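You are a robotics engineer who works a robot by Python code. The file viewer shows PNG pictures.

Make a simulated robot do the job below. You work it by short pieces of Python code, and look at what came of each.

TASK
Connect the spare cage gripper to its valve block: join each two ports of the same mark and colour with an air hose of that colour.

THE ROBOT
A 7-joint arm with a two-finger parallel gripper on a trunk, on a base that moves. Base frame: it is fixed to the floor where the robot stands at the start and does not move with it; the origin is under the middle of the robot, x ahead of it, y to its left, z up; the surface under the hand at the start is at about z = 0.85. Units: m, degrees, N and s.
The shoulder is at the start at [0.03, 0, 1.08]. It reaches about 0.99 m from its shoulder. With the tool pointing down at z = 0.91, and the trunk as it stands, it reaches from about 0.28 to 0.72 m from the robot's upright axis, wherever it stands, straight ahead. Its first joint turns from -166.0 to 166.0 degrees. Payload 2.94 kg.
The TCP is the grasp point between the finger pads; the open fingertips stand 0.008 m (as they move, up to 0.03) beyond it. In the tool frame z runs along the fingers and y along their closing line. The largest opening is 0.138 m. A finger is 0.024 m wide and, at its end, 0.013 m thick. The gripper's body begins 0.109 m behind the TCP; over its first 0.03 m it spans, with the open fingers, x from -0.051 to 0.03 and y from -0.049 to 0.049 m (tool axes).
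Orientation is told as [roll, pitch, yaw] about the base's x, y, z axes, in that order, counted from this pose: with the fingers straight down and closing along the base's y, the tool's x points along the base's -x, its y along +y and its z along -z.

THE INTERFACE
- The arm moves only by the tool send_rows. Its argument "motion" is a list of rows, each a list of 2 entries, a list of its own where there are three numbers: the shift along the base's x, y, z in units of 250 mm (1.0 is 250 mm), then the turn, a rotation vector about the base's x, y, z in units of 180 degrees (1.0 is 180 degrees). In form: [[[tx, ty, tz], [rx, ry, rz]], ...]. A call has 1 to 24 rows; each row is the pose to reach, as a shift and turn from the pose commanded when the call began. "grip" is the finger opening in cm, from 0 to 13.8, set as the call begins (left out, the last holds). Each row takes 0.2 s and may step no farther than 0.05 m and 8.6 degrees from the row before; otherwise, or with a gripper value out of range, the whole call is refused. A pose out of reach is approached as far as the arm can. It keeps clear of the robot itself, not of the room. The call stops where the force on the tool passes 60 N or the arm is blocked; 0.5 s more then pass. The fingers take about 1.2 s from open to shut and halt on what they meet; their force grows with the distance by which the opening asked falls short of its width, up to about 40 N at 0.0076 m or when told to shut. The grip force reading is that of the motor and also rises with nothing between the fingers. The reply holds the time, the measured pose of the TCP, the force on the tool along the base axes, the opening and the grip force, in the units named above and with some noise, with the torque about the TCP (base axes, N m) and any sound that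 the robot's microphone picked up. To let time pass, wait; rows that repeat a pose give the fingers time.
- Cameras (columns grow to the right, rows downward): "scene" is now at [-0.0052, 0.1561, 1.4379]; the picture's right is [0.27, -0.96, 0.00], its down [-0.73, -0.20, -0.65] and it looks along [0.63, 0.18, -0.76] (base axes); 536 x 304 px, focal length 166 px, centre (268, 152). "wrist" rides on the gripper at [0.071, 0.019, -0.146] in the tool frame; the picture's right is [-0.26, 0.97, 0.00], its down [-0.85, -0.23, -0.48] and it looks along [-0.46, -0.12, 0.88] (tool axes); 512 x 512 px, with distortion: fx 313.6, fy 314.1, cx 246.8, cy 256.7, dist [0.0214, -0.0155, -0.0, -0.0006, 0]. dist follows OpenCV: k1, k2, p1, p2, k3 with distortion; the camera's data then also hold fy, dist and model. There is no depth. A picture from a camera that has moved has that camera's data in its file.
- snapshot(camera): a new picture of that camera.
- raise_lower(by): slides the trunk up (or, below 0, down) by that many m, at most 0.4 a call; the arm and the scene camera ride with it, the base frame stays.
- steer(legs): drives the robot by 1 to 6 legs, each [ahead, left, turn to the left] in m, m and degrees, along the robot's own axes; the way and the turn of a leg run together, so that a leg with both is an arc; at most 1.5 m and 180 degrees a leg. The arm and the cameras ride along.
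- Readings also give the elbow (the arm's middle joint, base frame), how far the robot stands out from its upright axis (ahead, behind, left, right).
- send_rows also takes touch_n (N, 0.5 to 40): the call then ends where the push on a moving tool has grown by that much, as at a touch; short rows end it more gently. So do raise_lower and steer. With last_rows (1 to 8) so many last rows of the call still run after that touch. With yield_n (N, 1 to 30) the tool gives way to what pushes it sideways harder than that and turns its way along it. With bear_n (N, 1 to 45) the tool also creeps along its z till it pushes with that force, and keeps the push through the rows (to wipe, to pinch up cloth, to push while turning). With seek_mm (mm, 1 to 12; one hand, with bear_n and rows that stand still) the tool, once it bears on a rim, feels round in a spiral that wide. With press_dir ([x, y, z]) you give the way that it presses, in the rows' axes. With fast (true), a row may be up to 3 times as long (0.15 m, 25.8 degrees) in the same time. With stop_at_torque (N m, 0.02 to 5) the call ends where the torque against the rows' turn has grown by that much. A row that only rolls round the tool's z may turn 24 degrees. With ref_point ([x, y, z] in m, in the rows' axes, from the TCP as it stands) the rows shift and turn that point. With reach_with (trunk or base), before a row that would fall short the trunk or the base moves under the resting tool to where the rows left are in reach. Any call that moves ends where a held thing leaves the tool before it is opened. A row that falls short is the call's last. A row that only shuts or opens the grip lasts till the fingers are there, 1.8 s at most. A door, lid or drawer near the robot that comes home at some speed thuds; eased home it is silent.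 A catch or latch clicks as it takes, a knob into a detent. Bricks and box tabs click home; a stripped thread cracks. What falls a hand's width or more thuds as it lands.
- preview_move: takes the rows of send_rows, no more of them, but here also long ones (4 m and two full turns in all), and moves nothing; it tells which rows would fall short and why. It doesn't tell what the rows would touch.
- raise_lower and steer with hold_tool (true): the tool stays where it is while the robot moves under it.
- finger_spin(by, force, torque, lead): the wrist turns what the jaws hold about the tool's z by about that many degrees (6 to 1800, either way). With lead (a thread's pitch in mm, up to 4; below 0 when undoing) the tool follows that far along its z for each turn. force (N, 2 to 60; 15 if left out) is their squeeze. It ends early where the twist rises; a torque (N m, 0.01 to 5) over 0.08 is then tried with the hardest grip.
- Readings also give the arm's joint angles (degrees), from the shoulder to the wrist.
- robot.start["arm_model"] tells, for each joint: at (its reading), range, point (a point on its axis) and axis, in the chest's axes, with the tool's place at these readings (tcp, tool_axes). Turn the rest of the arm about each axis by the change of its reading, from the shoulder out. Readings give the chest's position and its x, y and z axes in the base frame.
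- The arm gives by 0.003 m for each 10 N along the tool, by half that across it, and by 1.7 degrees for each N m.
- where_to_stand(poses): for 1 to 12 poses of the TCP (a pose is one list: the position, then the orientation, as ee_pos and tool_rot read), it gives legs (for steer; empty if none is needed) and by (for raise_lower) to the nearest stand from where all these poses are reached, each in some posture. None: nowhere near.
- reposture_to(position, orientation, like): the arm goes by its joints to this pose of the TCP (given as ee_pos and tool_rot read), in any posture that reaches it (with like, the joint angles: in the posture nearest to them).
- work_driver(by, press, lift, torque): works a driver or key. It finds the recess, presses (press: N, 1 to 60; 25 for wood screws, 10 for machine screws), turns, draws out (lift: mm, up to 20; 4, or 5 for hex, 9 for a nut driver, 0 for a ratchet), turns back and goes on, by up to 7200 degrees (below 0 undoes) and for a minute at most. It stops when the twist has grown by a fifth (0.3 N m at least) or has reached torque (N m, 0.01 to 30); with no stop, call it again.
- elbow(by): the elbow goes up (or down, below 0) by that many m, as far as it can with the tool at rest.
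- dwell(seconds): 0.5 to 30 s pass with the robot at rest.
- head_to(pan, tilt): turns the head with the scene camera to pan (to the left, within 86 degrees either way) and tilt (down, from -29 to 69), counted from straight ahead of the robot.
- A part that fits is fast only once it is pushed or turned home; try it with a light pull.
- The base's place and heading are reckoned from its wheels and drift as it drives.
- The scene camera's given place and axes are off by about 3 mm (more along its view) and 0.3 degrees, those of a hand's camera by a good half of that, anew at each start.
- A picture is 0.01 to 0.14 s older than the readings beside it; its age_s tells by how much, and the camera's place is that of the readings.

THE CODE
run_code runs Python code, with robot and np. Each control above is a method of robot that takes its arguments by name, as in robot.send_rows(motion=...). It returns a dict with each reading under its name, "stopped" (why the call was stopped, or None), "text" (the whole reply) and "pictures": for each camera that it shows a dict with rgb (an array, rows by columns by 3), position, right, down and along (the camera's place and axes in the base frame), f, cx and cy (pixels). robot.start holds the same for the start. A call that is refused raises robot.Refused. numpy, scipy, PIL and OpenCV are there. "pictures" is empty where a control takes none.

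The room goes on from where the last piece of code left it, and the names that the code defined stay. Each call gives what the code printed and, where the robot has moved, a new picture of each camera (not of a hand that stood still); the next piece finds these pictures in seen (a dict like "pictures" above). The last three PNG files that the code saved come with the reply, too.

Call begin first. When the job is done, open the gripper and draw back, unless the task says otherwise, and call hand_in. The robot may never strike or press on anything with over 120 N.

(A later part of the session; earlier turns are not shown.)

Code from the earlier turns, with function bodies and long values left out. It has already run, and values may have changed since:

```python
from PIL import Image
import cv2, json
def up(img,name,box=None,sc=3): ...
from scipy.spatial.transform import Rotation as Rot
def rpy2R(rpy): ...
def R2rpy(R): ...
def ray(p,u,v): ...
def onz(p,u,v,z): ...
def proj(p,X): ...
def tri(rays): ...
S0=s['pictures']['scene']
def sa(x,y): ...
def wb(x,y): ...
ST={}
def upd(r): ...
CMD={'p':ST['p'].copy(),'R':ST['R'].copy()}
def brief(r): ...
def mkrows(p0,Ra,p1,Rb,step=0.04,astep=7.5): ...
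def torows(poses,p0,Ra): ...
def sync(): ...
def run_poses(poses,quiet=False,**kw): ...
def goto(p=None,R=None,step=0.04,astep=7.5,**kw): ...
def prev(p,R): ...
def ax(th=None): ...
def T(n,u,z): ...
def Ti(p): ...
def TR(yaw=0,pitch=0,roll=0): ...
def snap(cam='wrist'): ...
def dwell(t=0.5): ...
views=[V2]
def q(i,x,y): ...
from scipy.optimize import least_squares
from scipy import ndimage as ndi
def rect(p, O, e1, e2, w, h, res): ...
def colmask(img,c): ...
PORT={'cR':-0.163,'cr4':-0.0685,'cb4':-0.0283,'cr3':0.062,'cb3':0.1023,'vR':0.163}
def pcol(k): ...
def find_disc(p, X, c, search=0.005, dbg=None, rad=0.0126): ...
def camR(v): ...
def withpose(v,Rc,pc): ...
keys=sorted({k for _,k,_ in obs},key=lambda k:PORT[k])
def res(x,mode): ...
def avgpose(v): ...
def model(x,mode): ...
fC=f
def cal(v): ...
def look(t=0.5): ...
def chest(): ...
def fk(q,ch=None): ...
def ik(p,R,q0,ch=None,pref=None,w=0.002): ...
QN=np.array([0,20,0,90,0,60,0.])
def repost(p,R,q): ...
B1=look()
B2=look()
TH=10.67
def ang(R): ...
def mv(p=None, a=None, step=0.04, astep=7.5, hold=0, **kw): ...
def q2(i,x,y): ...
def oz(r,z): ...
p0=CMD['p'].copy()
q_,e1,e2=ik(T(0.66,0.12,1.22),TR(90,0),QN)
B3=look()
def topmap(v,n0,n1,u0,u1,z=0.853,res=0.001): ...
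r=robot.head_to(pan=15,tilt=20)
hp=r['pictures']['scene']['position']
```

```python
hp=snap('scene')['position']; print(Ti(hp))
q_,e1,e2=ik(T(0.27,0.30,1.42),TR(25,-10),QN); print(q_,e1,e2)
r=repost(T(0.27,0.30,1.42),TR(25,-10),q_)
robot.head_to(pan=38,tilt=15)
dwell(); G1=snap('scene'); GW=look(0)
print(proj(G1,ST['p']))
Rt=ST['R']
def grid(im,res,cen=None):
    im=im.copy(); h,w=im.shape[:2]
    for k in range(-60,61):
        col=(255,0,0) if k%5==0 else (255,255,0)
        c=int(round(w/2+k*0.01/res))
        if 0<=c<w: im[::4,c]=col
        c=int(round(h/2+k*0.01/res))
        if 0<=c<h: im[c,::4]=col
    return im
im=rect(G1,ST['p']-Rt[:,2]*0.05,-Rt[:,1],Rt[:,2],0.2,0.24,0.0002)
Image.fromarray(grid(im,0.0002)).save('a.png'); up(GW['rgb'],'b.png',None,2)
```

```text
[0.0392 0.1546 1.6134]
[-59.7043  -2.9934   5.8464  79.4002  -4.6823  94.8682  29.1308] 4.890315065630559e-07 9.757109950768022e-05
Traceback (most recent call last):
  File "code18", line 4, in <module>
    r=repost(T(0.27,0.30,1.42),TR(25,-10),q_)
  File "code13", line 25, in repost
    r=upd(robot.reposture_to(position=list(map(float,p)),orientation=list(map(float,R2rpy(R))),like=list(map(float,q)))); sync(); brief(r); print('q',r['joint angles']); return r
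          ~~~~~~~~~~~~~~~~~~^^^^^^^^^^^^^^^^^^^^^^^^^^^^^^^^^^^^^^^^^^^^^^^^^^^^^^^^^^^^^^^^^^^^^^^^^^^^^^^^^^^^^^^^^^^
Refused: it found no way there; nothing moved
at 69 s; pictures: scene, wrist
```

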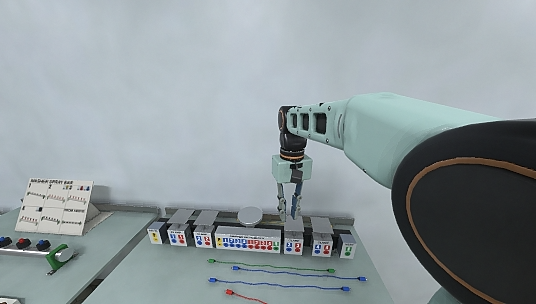

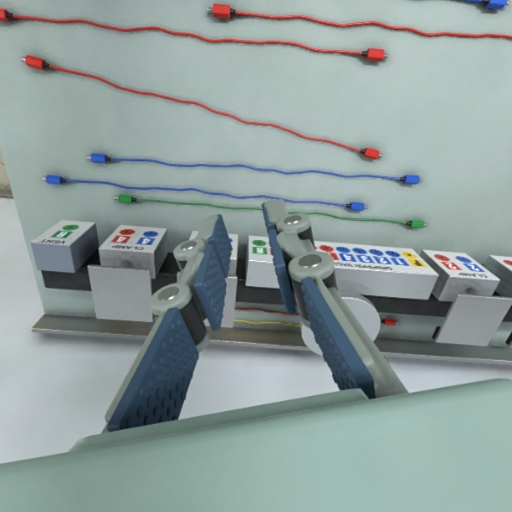

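```python
prev(T(0.36,0.05,1.47),TR(-15,-15))
r=mv((0.36,0.05,1.47),(-15,-15)); print(r['joint angles'])
robot.head_to(pan=-5,tilt=15)
dwell(); G1=snap('scene'); GW=look(0)
print(proj(G1,ST['p']))
Rt=ST['R']
def grid(im,res,cen=None):
    im=im.copy(); h,w=im.shape[:2]
    for k in range(-60,61):
        col=(255,0,0) if k%5==0 else (255,255,0)
        c=int(round(w/2+k*0.01/res))
        if 0<=c<w: im[::6,c]=col
        c=int(round(h/2+k*0.01/res))
        if 0<=c<h: im[c,::6]=col
    return im
im=rect(G1,ST['p']-Rt[:,2]*0.05,-Rt[:,1],Rt[:,2],0.2,0.24,0.00025)
Image.fromarray(grid(im,0.00025)).save('a.png'); 
im=rect(GW,ST['p']-Rt[:,2]*0.03+Rt[:,0]*0.012,-Rt[:,1],Rt[:,2],0.12,0.16,0.00016)
Image.fromarray(grid(im,0.00016)).save('b.png'); 
```

```text
every row is in reach
t 70.3 pos [0.3453 0.117  1.4691] rot [0.2, -14.9, -4.6] F [0.4, -0.2, -1.2] T [0.0, 0.01, -0.02] open 0.024 ff 0.0 stop None
   | joints allow a turn about the tool's z of: [140.0, -210.0]
[-33.0, -11.7, -4.9, 79.8, -8.9, 98.9, 30.2]
[258.9949 179.9478]
at 72 s; pictures: scene, wrist, a.png, b.png
```

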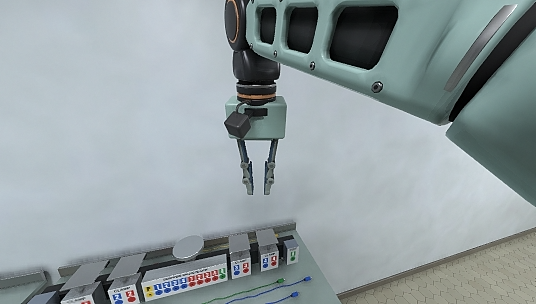

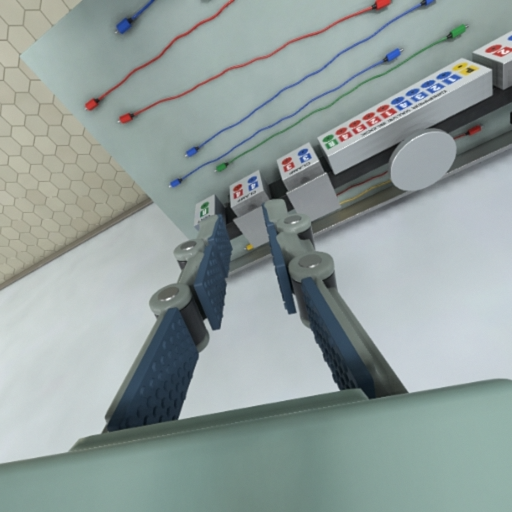

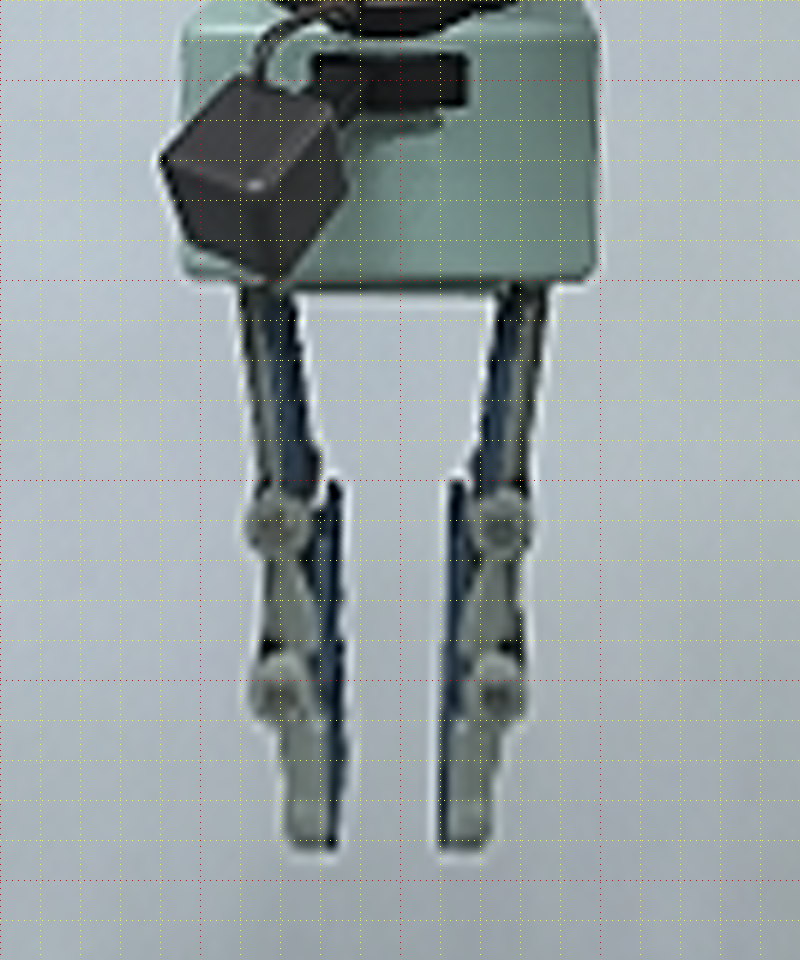

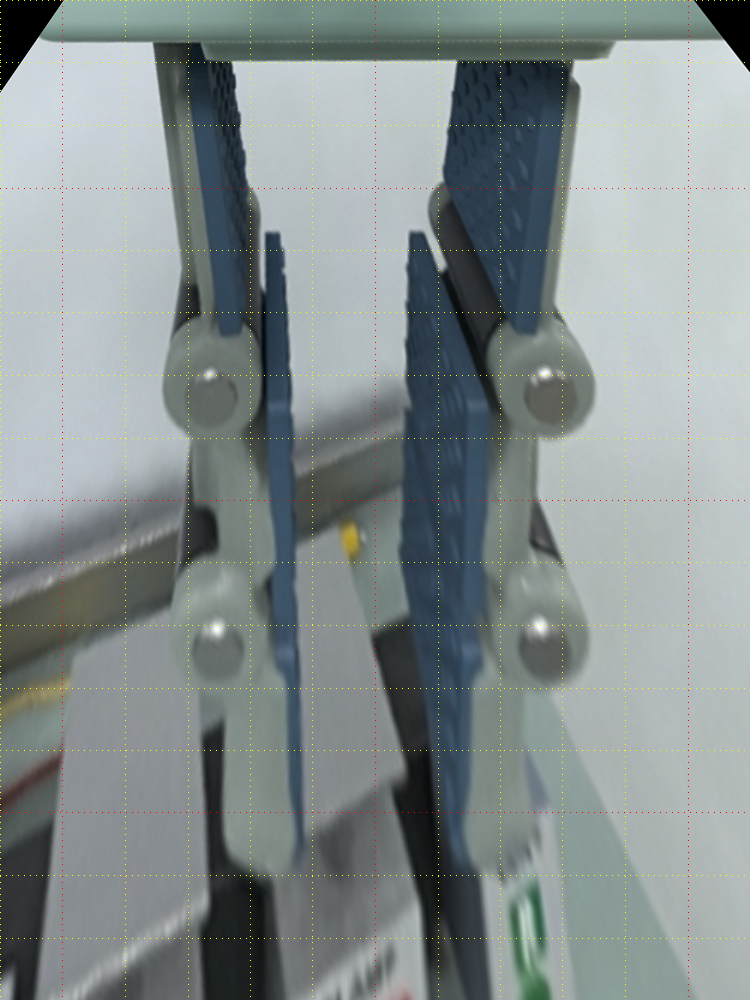

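```python
r=mv((0.47,-0.05,1.2),(-20,-15),quiet=True)
r=upd(robot.raise_lower(by=-0.08)); sync(); print(r['chest position'],r['joint angles'])
robot.head_to(pan=10,tilt=50)
PV=[]
for p,a in [((0.50,-0.14,0.94),(-90,-20)),((0.50,-0.18,0.93),(-90,0)),((0.54,-0.13,0.92),(0,-10))]:
    r=mv(p,a); print(r['joint angles'],r['elbow']); PV.append(look())
def crop(v,X,half=40,sc=6):
    u,w=proj(v,X); x0,y0=int(round(u))-half,int(round(w))-half
    im=Image.fromarray(v['rgb']).crop((x0,y0,x0+2*half,y0+2*half)).resize((2*half*sc,2*half*sc),Image.BICUBIC)
    return np.array(im),(x0,y0,sc)
cs=[crop(v,T(0.508,-0.135,0.857),45,6) for v in PV]
Image.fromarray(np.hstack([c[0] for c in cs])).save('a.png'); print([c[1] for c in cs])
up(np.hstack([v['rgb'] for v in PV]),'b.png',None,1)
```

```text
[-0.0, 0.0004, 1.1319] [-28.1, 1.2, -20.9, 112.4, -4.9, 52.2, 19.4]
t 79.6 pos [ 0.5169 -0.0446  0.9409] rot [-0.1, -20.3, -79.4] F [0.0, -0.9, -0.1] T [-0.02, -0.01, 0.01] open 0.024 ff 0.0 stop None
   | joints allow a turn about the tool's z of: [140.0, -300.0]
[-30.1, 33.4, -31.0, 107.1, -5.4, 41.2, 87.3] [0.2286, 0.0982, 1.419]
t 81.3 pos [ 0.5244 -0.0851  0.9297] rot [-0.2, -0.2, -79.3] F [-0.4, -0.1, -1.0] T [0.0, -0.04, -0.03] open 0.024 ff 0.0 stop None
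   | joints allow a turn about the tool's z of: [150.0, -290.0]
[-3.5, 33.8, -17.2, 100.6, 12.5, 47.6, 59.9] [0.2565, 0.0058, 1.4103]
t 84.8 pos [ 0.5534 -0.0274  0.9211] rot [-0.2, -10.1, 10.8] F [0.4, 0.2, 0.4] T [0.01, -0.02, -0.02] open 0.024 ff 0.0 stop None
   | joints allow a turn about the tool's z of: [230.0, -210.0]
[10.2, 31.5, 7.4, 106.1, -2.7, 32.9, -12.8] [0.245, -0.0369, 1.423]
[(201, 108, 6), (196, 89, 6), (177, 106, 6)]
at 85 s; pictures: scene, wrist, a.png, b.png
```

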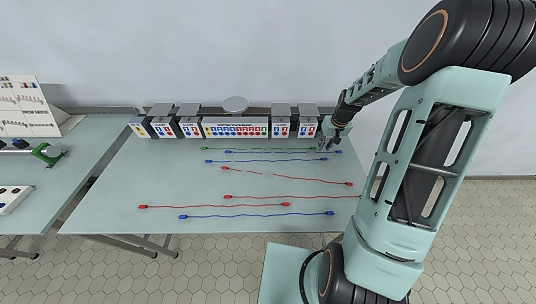

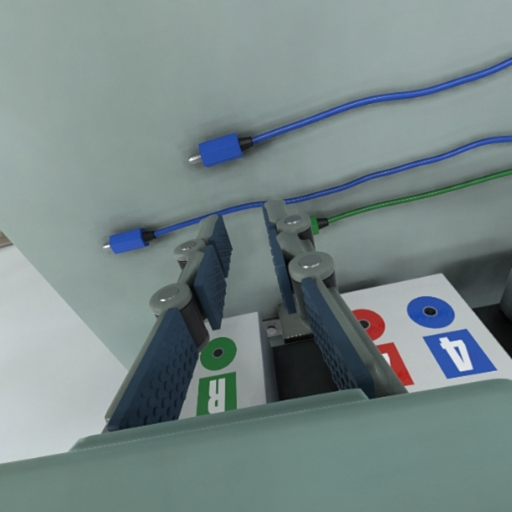

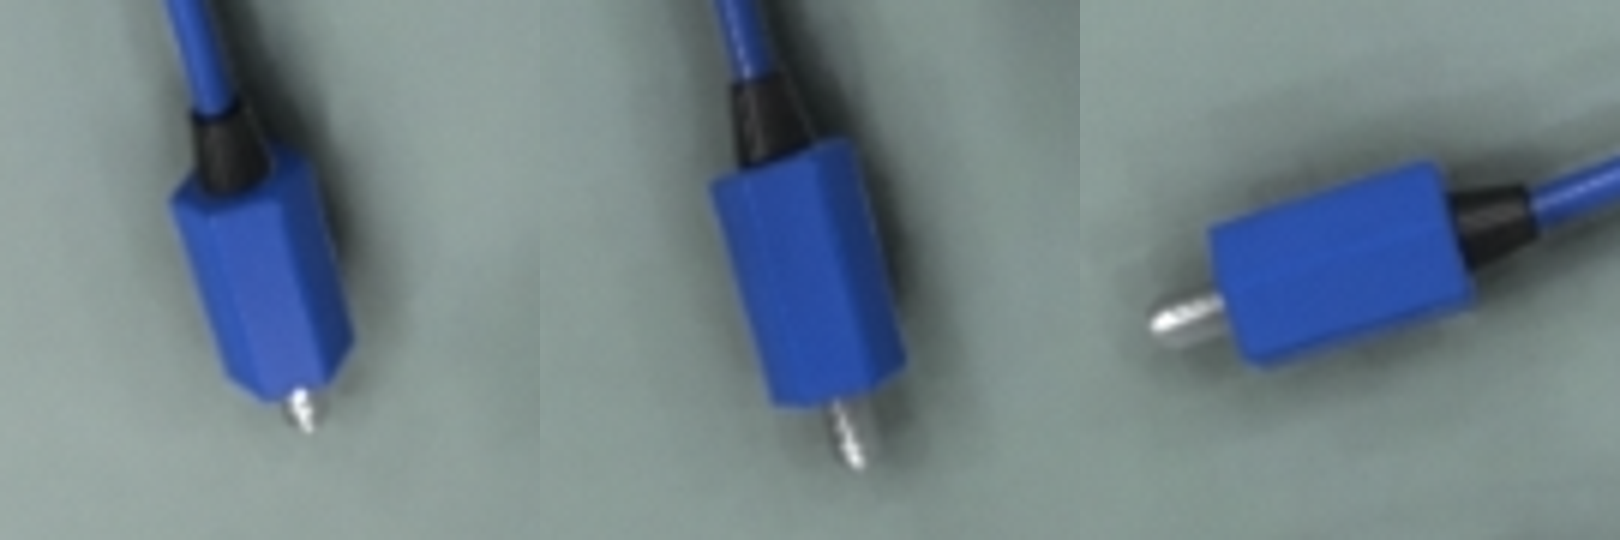

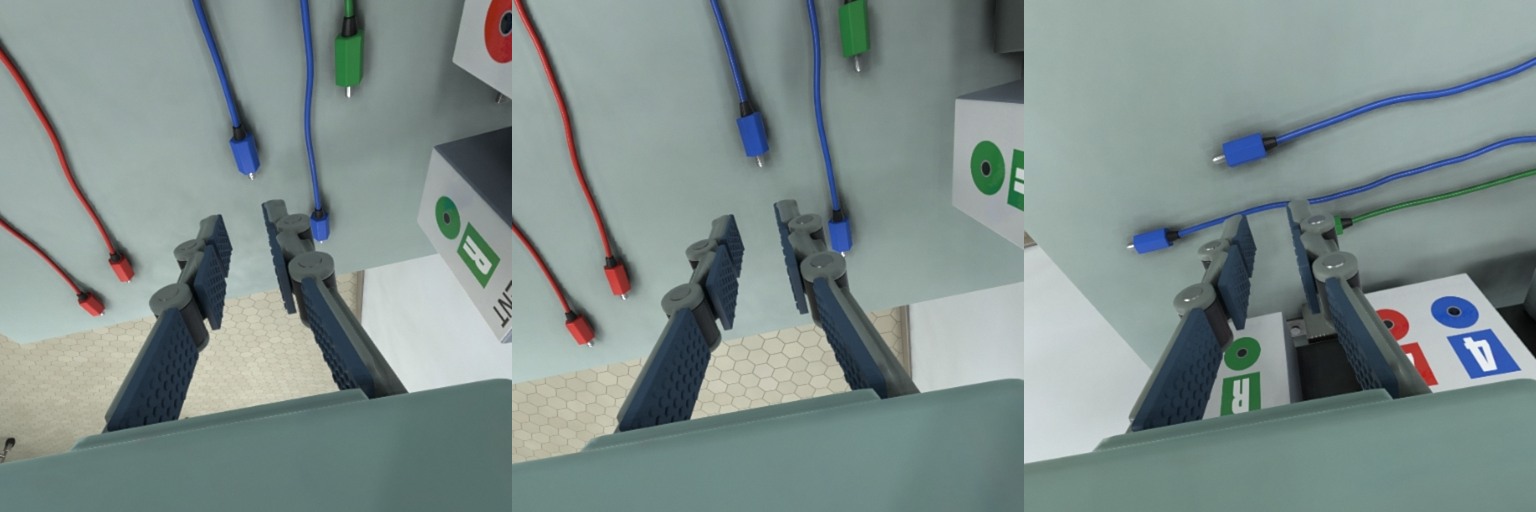

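```python
from scipy.spatial import ConvexHull
PL=dict(L=0.026,r=0.008,nip=0.009,boot=0.009)
def frame(d,roll=0.):
    d=d/np.linalg.norm(d); s_=np.cross([0,0,1.],d)
    if np.linalg.norm(s_)<1e-6: s_=np.array([0,1.,0])
    s_/=np.linalg.norm(s_); t_=np.cross(d,s_); c,sn=np.cos(roll),np.sin(roll)
    return np.stack([d,c*s_+sn*t_,-sn*s_+c*t_],1)
def hexverts(c,F,L=None,r=None):
    L=L or PL['L']; r=r or PL['r']; a=np.radians(np.arange(6)*60.)
    loc=np.array([[x,r*np.cos(t),r*np.sin(t)] for x in (-L/2,L/2) for t in a])
    return c+loc@F.T
def chroma(img,c):
    f=img.astype(float); R,G,B=f[...,0],f[...,1],f[...,2]
    return {'r':R-(G+B)/2,'b':B-(R+G)/2,'g':G-(R+B)/2,'y':(R+G)/2-B}[c]
THR={'r':45,'b':40,'g':25,'y':45}
def edge_obs(v,V,c,rng=4.,skip=None):
    uv=proj(v,V); h=ConvexHull(uv).vertices; m=chroma(v['rgb'],c); cen=uv.mean(0); out=[]
    ts=np.arange(-rng-2,rng+2.01,0.25)
    for i,j in zip(h,np.roll(h,-1)):
        a,b=uv[i],uv[j]; l=np.linalg.norm(b-a)
        if l<3: continue
        nr=np.array([(b-a)[1],-(b-a)[0]])/l
        if nr@(a-cen)<0: nr=-nr
        for t in (np.arange(int(l/1.5))+0.5)/int(l/1.5):
            if min(t,1-t)*l<1.0: continue
            p=a+(b-a)*t
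            if not(3<p[0]<508 and 3<p[1]<508): continue
            if skip is not None and skip(p): continue
            pr=ndi.map_coordinates(m,[p[1]+ts*nr[1],p[0]+ts*nr[0]],order=1,mode='nearest')
            g=pr[:-8]-pr[8:]; k=int(g.argmax())
            if g[k]<THR[c]*0.5 or k==0 or k==len(g)-1: continue
            ins=pr[max(k-4,0)]; outs=pr[min(k+12,len(pr)-1)]
            if ins<THR[c] or outs>0.55*ins: continue
            mid=(ins+outs)/2; kk=max(k-4,0)+int(np.argmax(pr[max(k-4,0):]<mid))
            if kk==0: continue
            tt=ts[kk-1]+(pr[kk-1]-mid)/max(pr[kk-1]-pr[kk],1e-6)*0.25
            out.append((i,j,p+tt*nr,np.sign(nr@np.array([(b-a)[1],-(b-a)[0]]))))
    return out
def edge_res(v,V,ob):
    if not ob: return np.zeros(0)
    uv=proj(v,V); I=np.array([o[0] for o in ob]);J=np.array([o[1] for o in ob]);P=np.array([o[2] for o in ob]);S=np.array([o[3] for o in ob])
    d=uv[J]-uv[I]; nr=np.stack([d[:,1],-d[:,0]],1)/np.linalg.norm(d,axis=1)[:,None]*S[:,None]
    return ((P-uv[I])*nr).sum(1)
def dirv(yaw,el=0.):
    y=np.radians(TH+yaw); e=np.radians(el); return np.array([np.cos(y)*np.cos(e),np.sin(y)*np.cos(e),np.sin(e)])
def overlay(v,c,F,half=40,sc=6,L=None,r=None,extra=()):
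    im,(x0,y0,sc)=crop(v,c,half,sc); im=np.ascontiguousarray(im)
    tf=lambda uv:tuple(int(round(x)) for x in ((uv-np.array([x0,y0])+0.5)*sc-0.5))
    uv=proj(v,hexverts(c,F,L,r)); h=ConvexHull(uv).vertices
    for i,j in zip(h,np.roll(h,-1)): cv2.line(im,tf(uv[i]),tf(uv[j]),(255,255,255),1)
    L=L or PL['L']
    for t,col in [(L/2+PL['nip'],(255,0,255)),(-L/2-PL['boot'],(0,255,255))]: cv2.drawMarker(im,tf(proj(v,c+F[:,0]*t)),col,cv2.MARKER_CROSS,12,1)
    for X in extra: cv2.drawMarker(im,tf(proj(v,X)),(255,255,0),cv2.MARKER_TILTED_CROSS,12,1)
    return im
def px(i,x,y):
    x0,y0,sc=cs[i][1]; return ray(PV[i],x0+(x-540*i+0.5)/sc-0.5,y0+(y+0.5)/sc-0.5)
tip,e=tri([px(0,305,430),px(1,855,470),px(2,1148,325)]); print(Ti(tip),e)
tail,e=tri([px(0,215,108),px(1,755,80),px(2,1533,208)]); print(Ti(tail),e,np.linalg.norm(tip-tail))
x=np.r_[Ti((tip+tail)/2),-90,0.026,0.008,0]
def VV(x): return hexverts(T(*x[:3]),frame(dirv(x[3]),x[6]),x[4],x[5])
for it in range(5):
    ob=[edge_obs(v,VV(x),'b') for v in PV]
    f=least_squares(lambda x:np.concatenate([edge_res(v,VV(x),o) for v,o in zip(PV,ob)]),x,loss='soft_l1',f_scale=0.5,x_scale=[1e-3]*3+[1,1e-3,1e-3,0.1]); x=f.x
print(x,np.sqrt(np.mean(f.fun**2)),len(f.fun))
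Image.fromarray(np.hstack([overlay(v,T(*x[:3]),frame(dirv(x[3]),x[6]),L=x[4],r=x[5]) for v in PV])).save('a.png')
```

```text
[ 0.5071 -0.1568  0.8572] [0.00036885025517905914, 0.00031248377481093764, 0.0006112713722626111]
[ 0.507  -0.1157  0.8558] [0.00010889099337299439, 0.00017101486507926935, 0.00012272185913068224] 0.04121502350646658
[  0.5074  -0.136    0.8557 -89.0135   0.0235   0.0079  -0.1121] 0.25197348793521257 182
at 85 s; pictures: a.png
```

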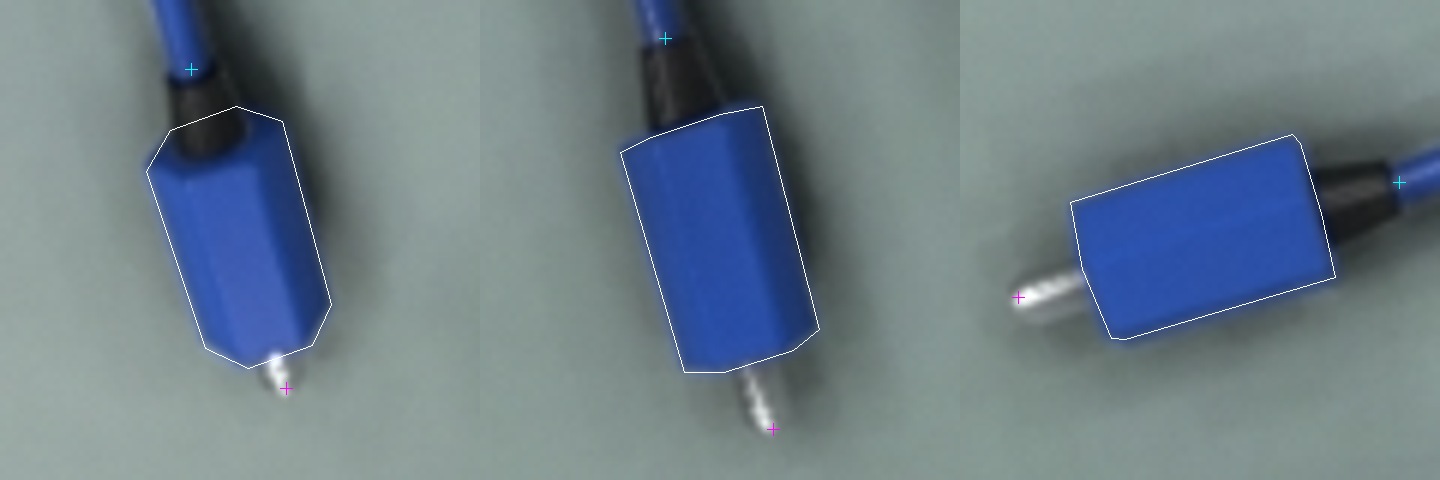

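```python
PL.update(L=0.0237,r=0.0079,nip=0.0095,boot=0.008)
r=mv((0.45,-0.1,0.93),(-90,-20),quiet=True)
r=mv((0.45,-0.1,0.890),(-90,-20))
r=mv((0.45,-0.1,0.872),(-90,-20),step=0.001,touch_n=2.0)
print(Ti(ST['p'])); r=dwell(); brief(r)
W=look(0)
r=mv((0.45,-0.1,0.92))
```

```text
t 89.3 pos [ 0.4616 -0.0162  0.8893] rot [0.1, -20.0, -79.4] F [0.8, -0.2, -0.1] T [-0.01, -0.05, -0.02] open 0.024 ff 0.0 stop None
   | joints allow a turn about the tool's z of: [140.0, -310.0]
!! stopped/short stopped in row 10: the force on the tool changed by as much as was asked; the commanded pose now lies on the row's line, as far along as the tool got [ 0.0009  0.0006 -0.0098]
t 91.9 pos [ 0.4598 -0.0156  0.8818] rot [0.1, -20.0, -79.4] F [0.0, 0.4, -0.2] T [0.0, -0.02, -0.01] open 0.024 ff 0.0 stop stopped in row 10: the force on the tool changed by as much as was asked; the commanded pose now lies on the row's line, as far along as the tool got
   | joints allow a turn about the tool's z of: [140.0, -310.0]
   | stopped in row 10: the force on the tool changed by as much as was asked; the commanded pose now lies on the row's line, as far along as the tool got
[ 0.449  -0.1005  0.8818]
t 92.4 pos [ 0.4598 -0.0156  0.8818] rot [0.1, -20.0, -79.4] F [-0.5, 0.4, 1.2] T [0.0, 0.01, 0.02] open 0.024 ff 0.1 stop None
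   | mean force: [0.32, -0.08, 0.6]
t 93.1 pos [ 0.4602 -0.0149  0.9198] rot [0.2, -19.9, -79.2] F [0.6, -0.5, -0.4] T [-0.02, 0.02, -0.02] open 0.024 ff 0.0 stop None
   | joints allow a turn about the tool's z of: [140.0, -300.0]
at 93 s; pictures: scene, wrist
```

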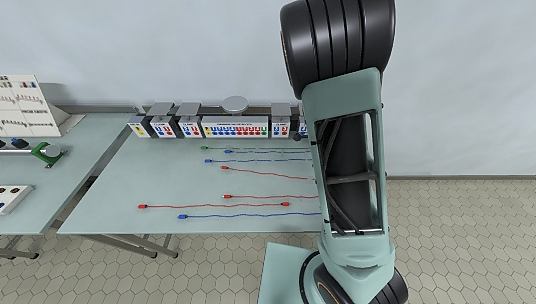

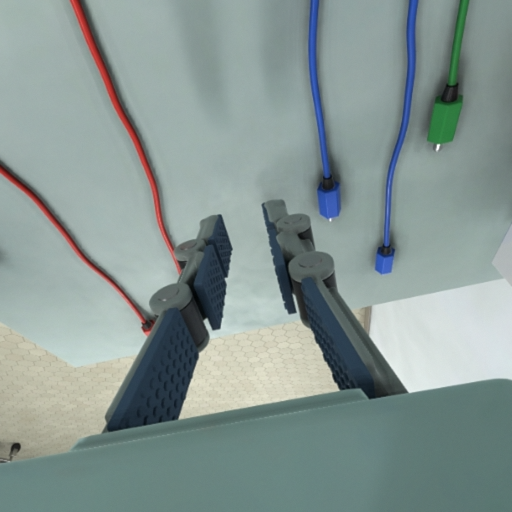

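```python
ZP=0.8562; ZT=0.850; EXT=0.030
def find_plug(v,c,n,u,yaw,w=0.07,z=None,show=None,free_roll=False):
    z=z or ZP; N_,U_,Z_=ax(); res=0.0004
    im=rect(v,T(n,u,z),N_,U_,w,w,res); m=(chroma(im,c)>THR[c]*1.25).astype(np.uint8)
    er=cv2.morphologyEx(m,cv2.MORPH_OPEN,cv2.getStructuringElement(cv2.MORPH_ELLIPSE,(25,25)))
    nl,lab,st,cen=cv2.connectedComponentsWithStats(er)
    if nl<2: raise Exception('no plug found')
    k=1+np.argmin(np.linalg.norm(cen[1:]-im.shape[0]/2,axis=1))
    best=None
    for dy in (-30,-15,0,15,30):
        x=np.array([n+(cen[k][0]+.5)*res-w/2,u+(cen[k][1]+.5)*res-w/2,yaw+dy,0.])
        VV=lambda x:hexverts(T(x[0],x[1],z),frame(dirv(x[2]),x[3]))
        for it in range(6):
            ob=edge_obs(v,VV(x),c)
            if len(ob)<8: break
            f=least_squares(lambda x:np.r_[edge_res(v,VV(x),ob),x[3]*10],x,loss='soft_l1',f_scale=0.5,x_scale=[1e-3,1e-3,1,.1]); x=f.x
        else:
            sc=np.sum(np.exp(-f.fun[:-1]**2/0.8))
            if best is None or sc>best[0]: best=(sc,x,np.sqrt(np.mean(f.fun**2)),len(ob))
    sc,x,rms,no=best
    print('plug',c,'n,u,yaw',x[:3],'rms %.2f pts %d score %.0f'%(rms,no,sc))
    if show: Image.fromarray(np.hstack([overlay(v,T(x[0],x[1],z),frame(dirv(x[2]),x[3]),half=42,sc=6)[:504],v['rgb'][:504]])).save(show)
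    return x[:3]
def TRr(yaw,pitch,lean=0):
    # lean: turn about the plug's (level) axis
    return Rot.from_rotvec(dirv(yaw)*lean,degrees=True).as_matrix()@TR(yaw,pitch)
def grasp_pose(pl,pitch=-15,back=0.003,lean=0,op=0.024,clr=0.0013):
    R=TRr(pl[2],pitch,lean); zF=ZT+clr+0.012*abs(R[2,0])+(op/2+0.010)*abs(R[2,1])
    c=T(pl[0],pl[1],ZP)-dirv(pl[2])*back
    side=np.cross([0,0,1.],dirv(pl[2])); F=c+np.array([0,0,zF-ZP])+side*(zF-ZP)*np.tan(np.radians(-lean))
    return F-R[:,2]*EXT,R
r=mv((0.555,-0.105,0.935),(-90,-5))
W=look(); g=find_plug(W,'g',0.581,-0.093,-90,show='a.png')
for ln in (7,-7):
    p,R=grasp_pose(g,0,0,ln,0.022); print(ln,Ti(p),Ti(R[:,2]),R2rpy(R))
```

```text
t 94.1 pos [0.5647 0.0013 0.9344] rot [-0.3, -5.0, -78.9] F [0.6, -0.1, 0.1] T [-0.02, -0.01, -0.04] open 0.024 ff 0.0 stop None
   | joints allow a turn about the tool's z of: [130.0, -290.0]
plug g n,u,yaw [  0.5757  -0.0981 -89.245 ] rms 1.59 pts 57 score 40
7 [ 0.5723 -0.0982  0.8836] [ 0.1219  0.0016 -0.9925] [  7.      0.    -78.575]
-7 [ 0.5791 -0.0981  0.8836] [-0.1219 -0.0016 -0.9925] [ -7.      0.    -78.575]
at 95 s; pictures: scene, wrist, a.png
```

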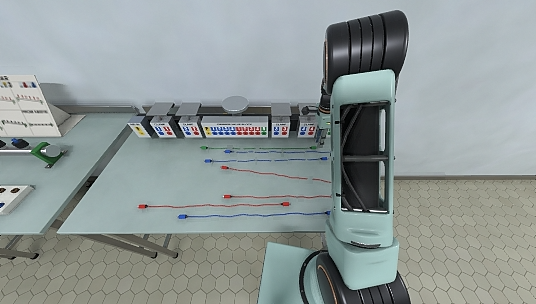

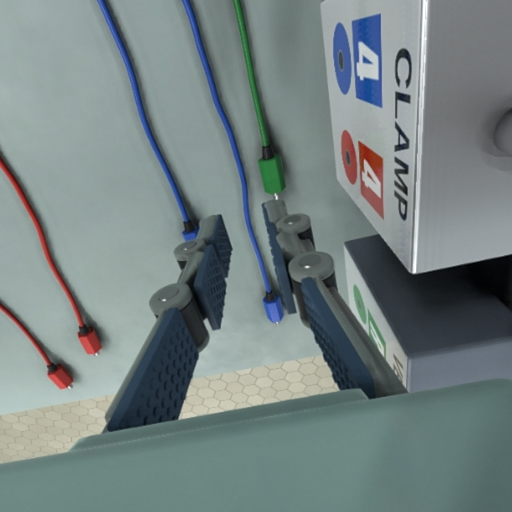

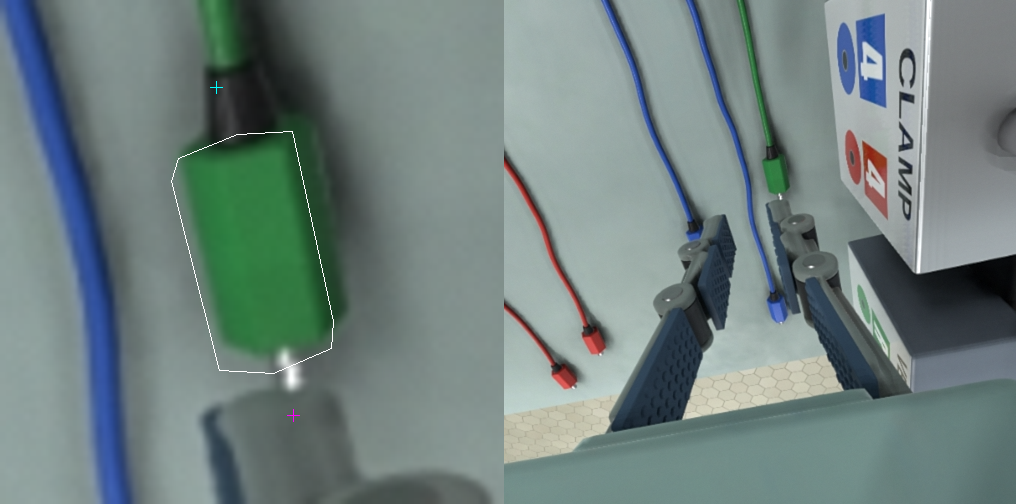

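```python
def nchroma(img,c): return chroma(img,c)/(img.astype(float).sum(2)+5)
NT={'r':0.24,'b':0.2,'g':0.135,'y':0.2}
def edge_obs(v,V,c,rng=4.,skip=None,thr=None):
    thr=thr or NT[c]
    uv=proj(v,V); h=ConvexHull(uv).vertices; cen=uv.mean(0); out=[]
    key='nc_'+c
    if key not in v: v[key]=nchroma(v['rgb'],c)
    m=v[key]; ts=np.arange(-rng,rng+.01,0.25)
    for i,j in zip(h,np.roll(h,-1)):
        a,b=uv[i],uv[j]; l=np.linalg.norm(b-a)
        if l<3: continue
        n0=np.array([(b-a)[1],-(b-a)[0]])/l; sg=1. if n0@(a-cen)>0 else -1.; nr=n0*sg
        for t in (np.arange(int(l/1.5))+0.5)/int(l/1.5):
            if min(t,1-t)*l<1.0: continue
            p=a+(b-a)*t
            if not(3<p[0]<508 and 3<p[1]<508): continue
            if skip is not None and skip(p): continue
            pr=ndi.map_coordinates(m,[p[1]+ts*nr[1],p[0]+ts*nr[0]],order=1,mode='nearest')
            ks=np.where((pr[:-1]>=thr)&(pr[1:]<thr))[0]
            if not len(ks): continue
            k=ks[np.argmin(abs(ts[ks]))]
            out.append((i,j,p+(ts[k]+(pr[k]-thr)/(pr[k]-pr[k+1])*0.25)*nr,sg))
    return out
def find_plug(v,c,n,u,yaw,w=0.07,z=None,show=None):
    z=z or ZP; N_,U_,Z_=ax(); res=0.0004
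    im=rect(v,T(n,u,z),N_,U_,w,w,res); m=(nchroma(im,c)>NT[c]*1.15).astype(np.uint8)
    er=cv2.morphologyEx(m,cv2.MORPH_OPEN,cv2.getStructuringElement(cv2.MORPH_ELLIPSE,(27,27)))
    nl,lab,st,cen=cv2.connectedComponentsWithStats(er)
    if nl<2: raise Exception('no plug found')
    k=1+np.argmin(np.linalg.norm(cen[1:]-im.shape[0]/2,axis=1))
    best=None
    for dy in (-30,-15,0,15,30):
        x=np.array([n+(cen[k][0]+.5)*res-w/2,u+(cen[k][1]+.5)*res-w/2,yaw+dy,0.])
        VV=lambda x:hexverts(T(x[0],x[1],z),frame(dirv(x[2]),x[3]))
        for it in range(6):
            ob=edge_obs(v,VV(x),c)
            if len(ob)<8: break
            f=least_squares(lambda x:np.r_[edge_res(v,VV(x),ob),x[3]*10],x,loss='soft_l1',f_scale=0.5,x_scale=[1e-3,1e-3,1,.1]); x=f.x
        else:
            sc=np.sum(np.exp(-f.fun[:-1]**2/0.8))
            if best is None or sc>best[0]: best=(sc,x,np.sqrt(np.mean(f.fun**2)),len(ob))
    sc,x,rms,no=best
    print('plug',c,'n,u,yaw',x[:3],'rms %.2f pts %d score %.0f'%(rms,no,sc))
    if show: Image.fromarray(np.hstack([overlay(v,T(x[0],x[1],z),frame(dirv(x[2]),x[3]),half=42,sc=6)[:504],v['rgb'][:504]])).save(show)
    return x[:3]
g=find_plug(W,'g',0.581,-0.093,-90,show='a.png')
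for v in PV: find_plug(v,'b',0.507,-0.136,-90,show='b.png')
for v in PV[:1]: find_plug(v,'g',0.581,-0.093,-90)
ba=find_plug(W,'b',0.555,-0.215,-90,show='c.png')
Image.fromarray(grid(topmap(W,0.48,0.62,-0.26,0.0,z=0.852,res=0.00025),0.00025)).save('b.png')
```

```text
plug g n,u,yaw [  0.5771  -0.0967 -90.5702] rms 0.95 pts 58 score 44
plug b n,u,yaw [  0.5075  -0.135  -89.259 ] rms 0.50 pts 53 score 47
plug b n,u,yaw [  0.5073  -0.1355 -89.078 ] rms 0.31 pts 65 score 62
plug b n,u,yaw [  0.5074  -0.1359 -88.8088] rms 0.25 pts 67 score 64
plug g n,u,yaw [  0.5777  -0.0965 -90.1936] rms 0.73 pts 80 score 70
plug b n,u,yaw [  0.5523  -0.2182 -90.4243] rms 0.82 pts 30 score 25
at 95 s; pictures: a.png, c.png, b.png
```

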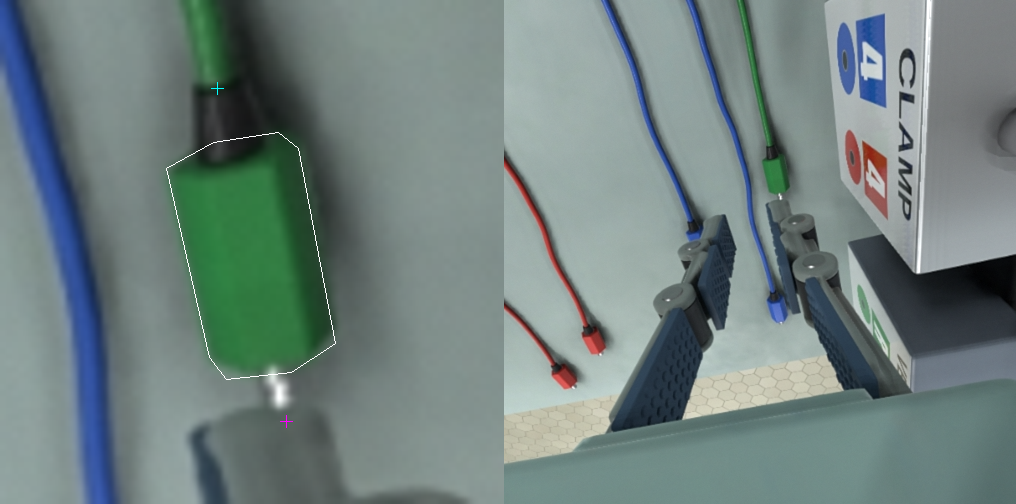

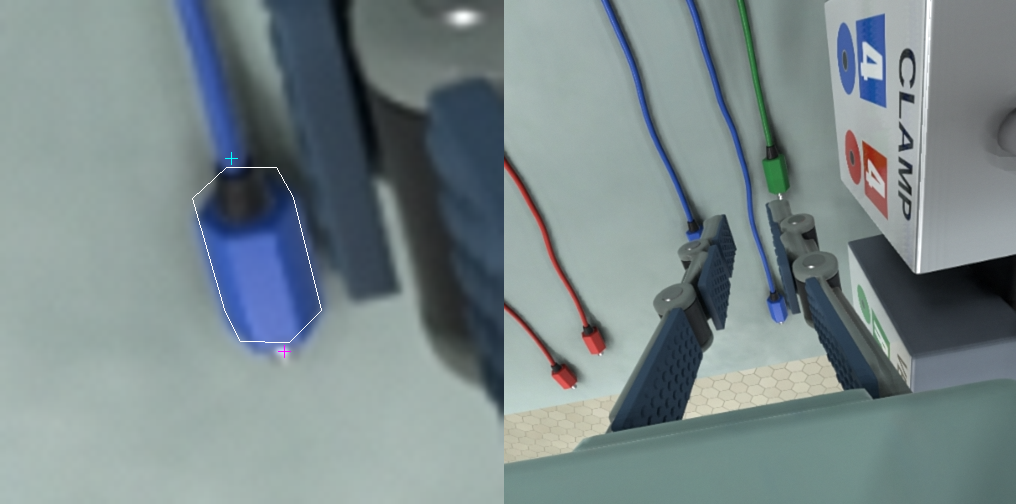

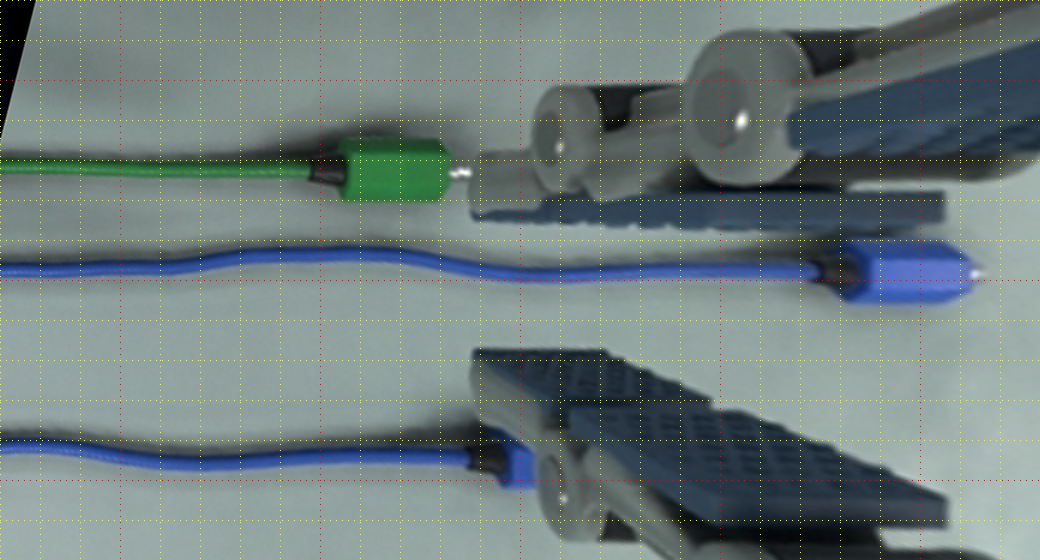

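```python
def hover(pl,dz=0.05,ahead=0.012,pitch=-15,lean=0,**kw):
    p,R=grasp_pose(pl,pitch,0,lean); p=p+np.array([0,0,dz])+dirv(pl[2])*ahead
    a=ang(R); a[0]=pl[2]+(a[0]-pl[2]+180)%360-180
    return mv(Ti(p),a,**kw)
r=hover(ba); print(r['joint angles'],r['elbow'])
W=look(); ba=find_plug(W,'b',*ba,show='a.png')
```

```text
t 95.7 pos [ 0.5831 -0.1158  0.9317] rot [-0.1, -14.8, -79.4] F [0.9, 0.1, 0.6] T [-0.03, 0.0, 0.0] open 0.024 ff 0.0 stop None
   | joints allow a turn about the tool's z of: [140.0, -280.0]
[-14.5, 41.4, -28.0, 90.9, 5.5, 46.9, 69.1] [0.2855, 0.0512, 1.3805]
plug b n,u,yaw [  0.5524  -0.2189 -90.5375] rms 0.47 pts 50 score 46
at 96 s; pictures: scene, wrist, a.png
```

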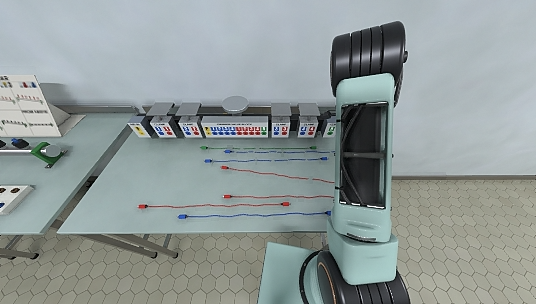

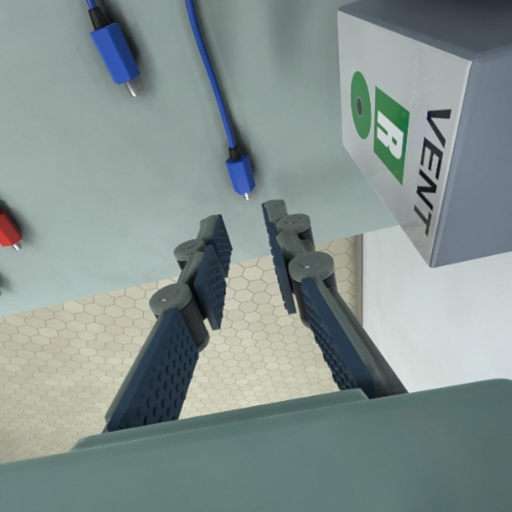

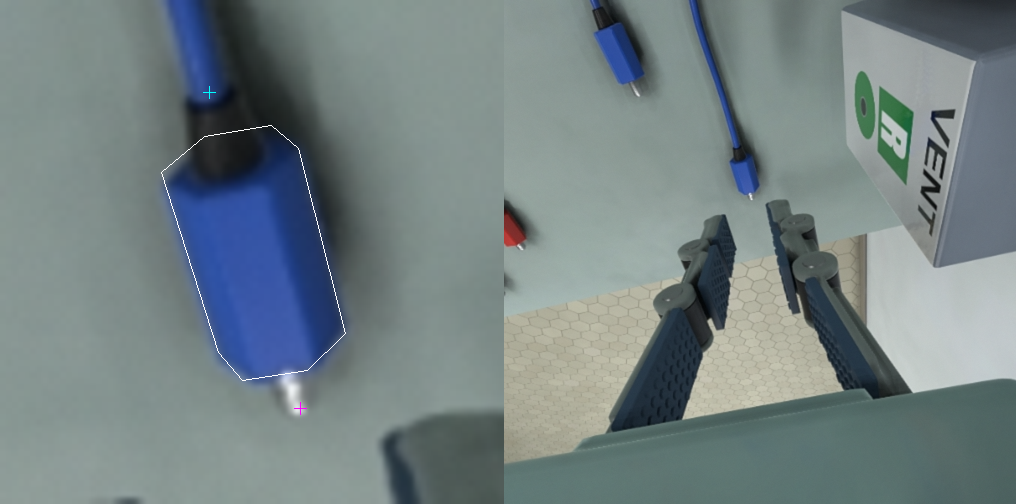

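```python
def descend(pl,pitch=-15,back=0.003,lean=0,op=0.024,clr=0.0013):
    p,R=grasp_pose(pl,pitch,back,lean,op,clr)
    r=goto(p+[0,0,0.018],R,quiet=True)
    e=(p+[0,0,0.018])-ST['p']; e=np.clip(e,-0.002,0.002)*0.7
    r=goto(p+e,R,step=0.004,touch_n=4.0)
    print('err mm',Ti(ST['p']-p)*1000)
    return r
r=descend(ba)
W=look(); find_plug(W,'b',*ba,show='a.png')
```

```text
t 98.3 pos [ 0.5834 -0.1021  0.8823] rot [-0.1, -14.8, -79.8] F [-0.1, 0.2, 0.1] T [0.01, -0.01, 0.02] open 0.024 ff 0.1 stop None
   | joints allow a turn about the tool's z of: [140.0, -290.0]
err mm [ 1.9324 -0.2041 -1.0836]
Traceback (most recent call last):
  File "code26", line 10, in <module>
    W=look(); find_plug(W,'b',*ba,show='a.png')
              ~~~~~~~~~^^^^^^^^^^^^^^^^^^^^^^^^
  File "code24", line 30, in find_plug
    if nl<2: raise Exception('no plug found')
             ^^^^^^^^^^^^^^^^^^^^^^^^^^^^^^^^
Exception: no plug found
at 99 s; pictures: scene, wrist
```

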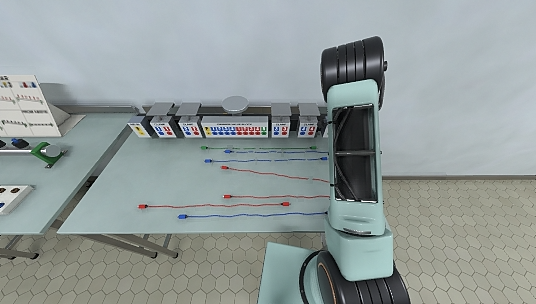

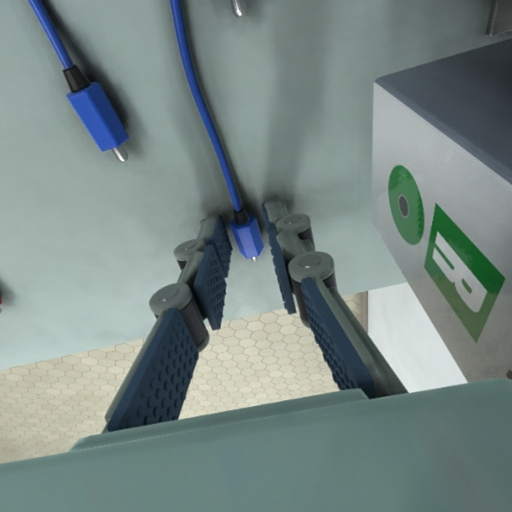

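```python
m=nchroma(W['rgb'],'b'); print(np.round(m[240,215:280:2],2)); print(W['rgb'][240,240:262:4])
def grip(g,n=1):
    return upd(robot.send_rows(motion=[[[0,0,0],[0,0,0]]]*n,grip=g))
r=grip(0); brief(r); r=dwell(); brief(r)
W1=look(0)
r=mv(Ti(CMD['p'])+[0,0,0.03],step=0.01)
W2=look()
c_=lambda v:crop(v,v['tcp']+v['Rt'][:,2]*0.028,45,6)[0]
Image.fromarray(np.hstack([c_(W),c_(W1),c_(W2)])).save('a.png')
```

```text
[0.13 0.13 0.13 0.15 0.16 0.15 0.21 0.06 0.01 0.03 0.15 0.32 0.34 0.2  0.2  0.2  0.2  0.21 0.21 0.3  0.32 0.29 0.29 0.22 0.06 0.02 0.01 0.06 0.13
 0.13 0.12 0.04 0.01]
[[ 54  75 139]
 [ 81  97 158]
 [ 85 102 168]
 [ 73  94 160]
 [ 40  65 123]
 [ 45  68 121]]
t 99.6 pos [ 0.5836 -0.102   0.8821] rot [-0.1, -14.8, -79.8] F [-0.1, 0.2, 0.3] T [0.0, 0.03, 0.01] open 0.0161 ff 39.6 stop None
   | mean force: [-0.38, 0.14, 0.07]
   | joints allow a turn about the tool's z of: [140.0, -290.0]
t 100.1 pos [ 0.5836 -0.102   0.8821] rot [-0.1, -14.8, -79.8] F [0.0, 0.3, 0.3] T [0.01, 0.02, 0.03] open 0.0161 ff 39.8 stop None
   | mean force: [0.09, -0.03, -0.13]
t 101.3 pos [ 0.5837 -0.1031  0.913 ] rot [-0.1, -14.8, -79.8] F [0.1, 0.1, -0.6] T [-0.01, 0.01, 0.0] open 0.0161 ff 39.7 stop None
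   | joints allow a turn about the tool's z of: [140.0, -280.0]
at 102 s; pictures: scene, wrist, a.png
```

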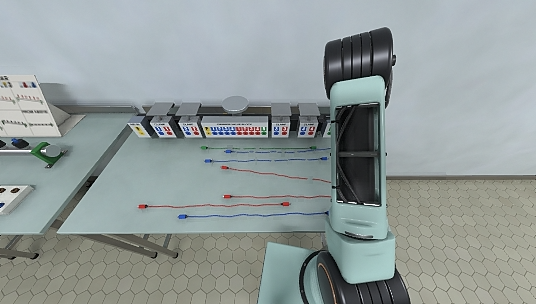

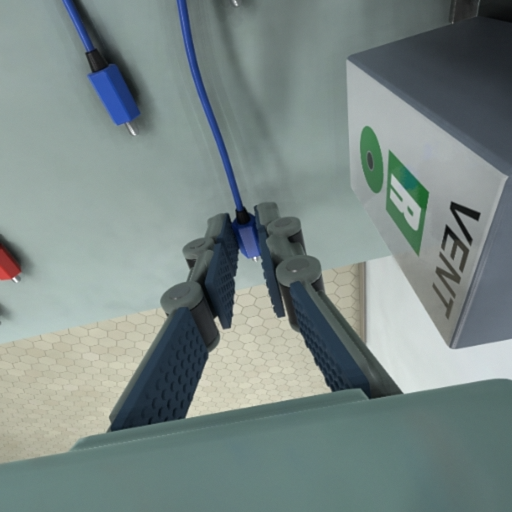

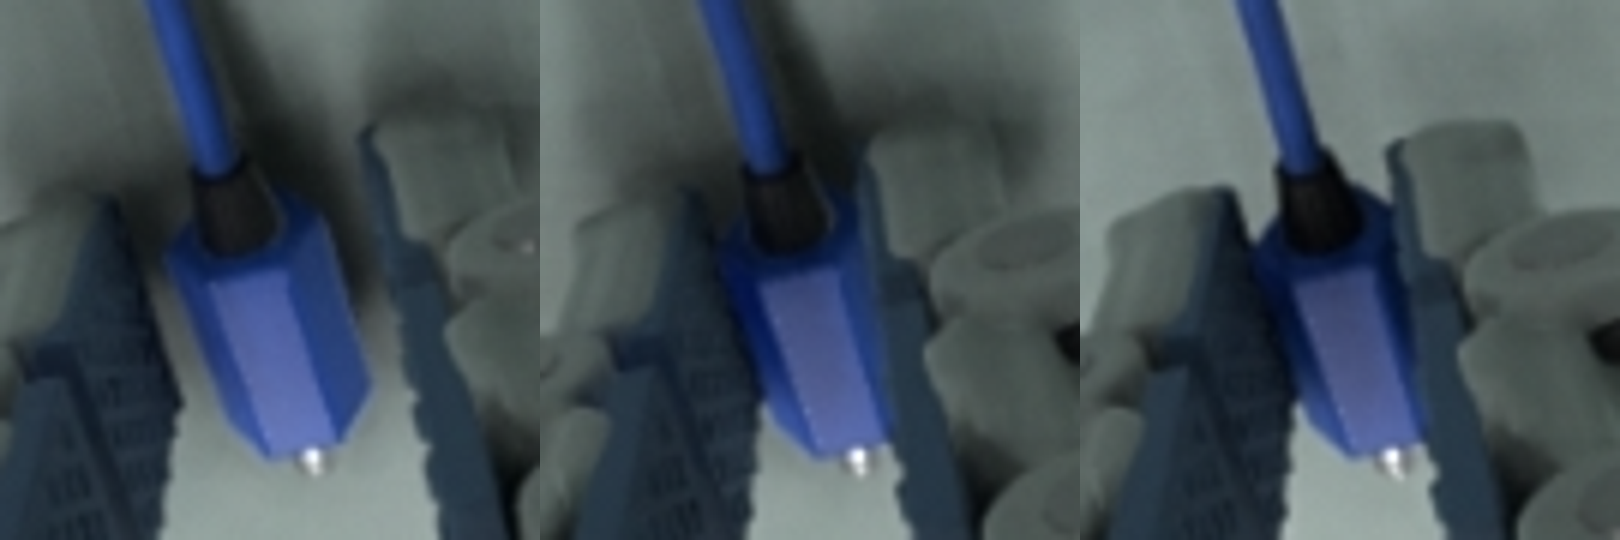

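```python
def fit_plug(v,c,pl,z=None,thr=None):
    z=z or ZP; x=np.r_[pl,0.]
    VV=lambda x:hexverts(T(x[0],x[1],z),frame(dirv(x[2]),x[3]))
    for it in range(6):
        ob=edge_obs(v,VV(x),c,thr=thr)
        f=least_squares(lambda x:np.r_[edge_res(v,VV(x),ob),x[3]*10],x,loss='soft_l1',f_scale=0.5,x_scale=[1e-3,1e-3,1,.1]); x=f.x
    print('fit',x,'rms %.2f pts %d'%(np.sqrt(np.mean(f.fun**2)),len(ob)))
    return x[:3]
NT['b']=0.17
pl=fit_plug(W,'b',ba)
HOLD={}
def set_hold(v,pl,c,z=None):
    Rt=v['Rt']; cc=Rt.T@(T(pl[0],pl[1],z or ZP)-v['tcp']); d=Rt.T@dirv(pl[2]); print('in hand centre',cc*1000,'dir',d)
    cc[1]=0; d[1]=0; d/=np.linalg.norm(d); HOLD.update(c=cc,d=d,col=c)
set_hold(W,pl,'b')
# camera pose in the tool frame (fixed), from the fit
Rtc=np.mean([v['Rt'].T@camR(cal(v)) for v in views],0); Rtc=Rot.from_matrix(Rtc).as_matrix(); ptc=np.mean([v['Rt'].T@(cal(v)['position']-v['tcp']) for v in views],0)
def toolview(v): return withpose(v,Rtc,ptc)
def holdF(): d=HOLD['d']; y=np.array([0,1.,0]); return np.stack([d,y,np.cross(d,y)],1)
def hold_img(v,half=45,sc=6,extra=()): return overlay(toolview(v),HOLD['c'],holdF(),half=half,sc=sc,extra=extra)
Image.fromarray(np.hstack([hold_img(W),hold_img(W2)])).save('a.png')
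print(ptc)
for k,u in zip(keys,fC.x[9:]): PORT[k]=u
BLK=dict(n=0.6148,z=0.9244)
# port places in the refined table frame
_N,_U,_=ax(10.0)
for k in keys: 
    X=_N*(fC.x[6]+fC.x[7]*PORT[k])+_U*PORT[k]; print(k,Ti(X),end='; '); PORT[k]=Ti(X)[1]
```

```text
fit [  0.5529  -0.2199 -90.2116  -0.0004] rms 0.44 pts 55
in hand centre [-4.6207 -1.5867 28.0124] dir [-0.9668  0.005   0.2554]
[ 0.072   0.0189 -0.1451]
cR [ 0.6147 -0.1723  0.    ]; cr4 [ 0.6147 -0.0755  0.    ]; cb4 [ 0.6147 -0.0354  0.    ]; cr3 [0.6147 0.0551 0.    ]; cb3 [0.6147 0.095  0.    ]; vR [0.6147 0.1551 0.    ]; vr4 [0.6147 0.1852 0.    ]; vr3 [0.6147 0.2153 0.    ]; vr2 [0.6147 0.2448 0.    ]; vr1 [0.6147 0.2749 0.    ]; vb4 [0.6147 0.3044 0.    ]; vb3 [0.6147 0.3342 0.    ]; vb2 [0.6147 0.3641 0.    ]; vb1 [0.6147 0.3938 0.    ]; vP [0.6147 0.4238 0.    ];
at 102 s; pictures: a.png
```

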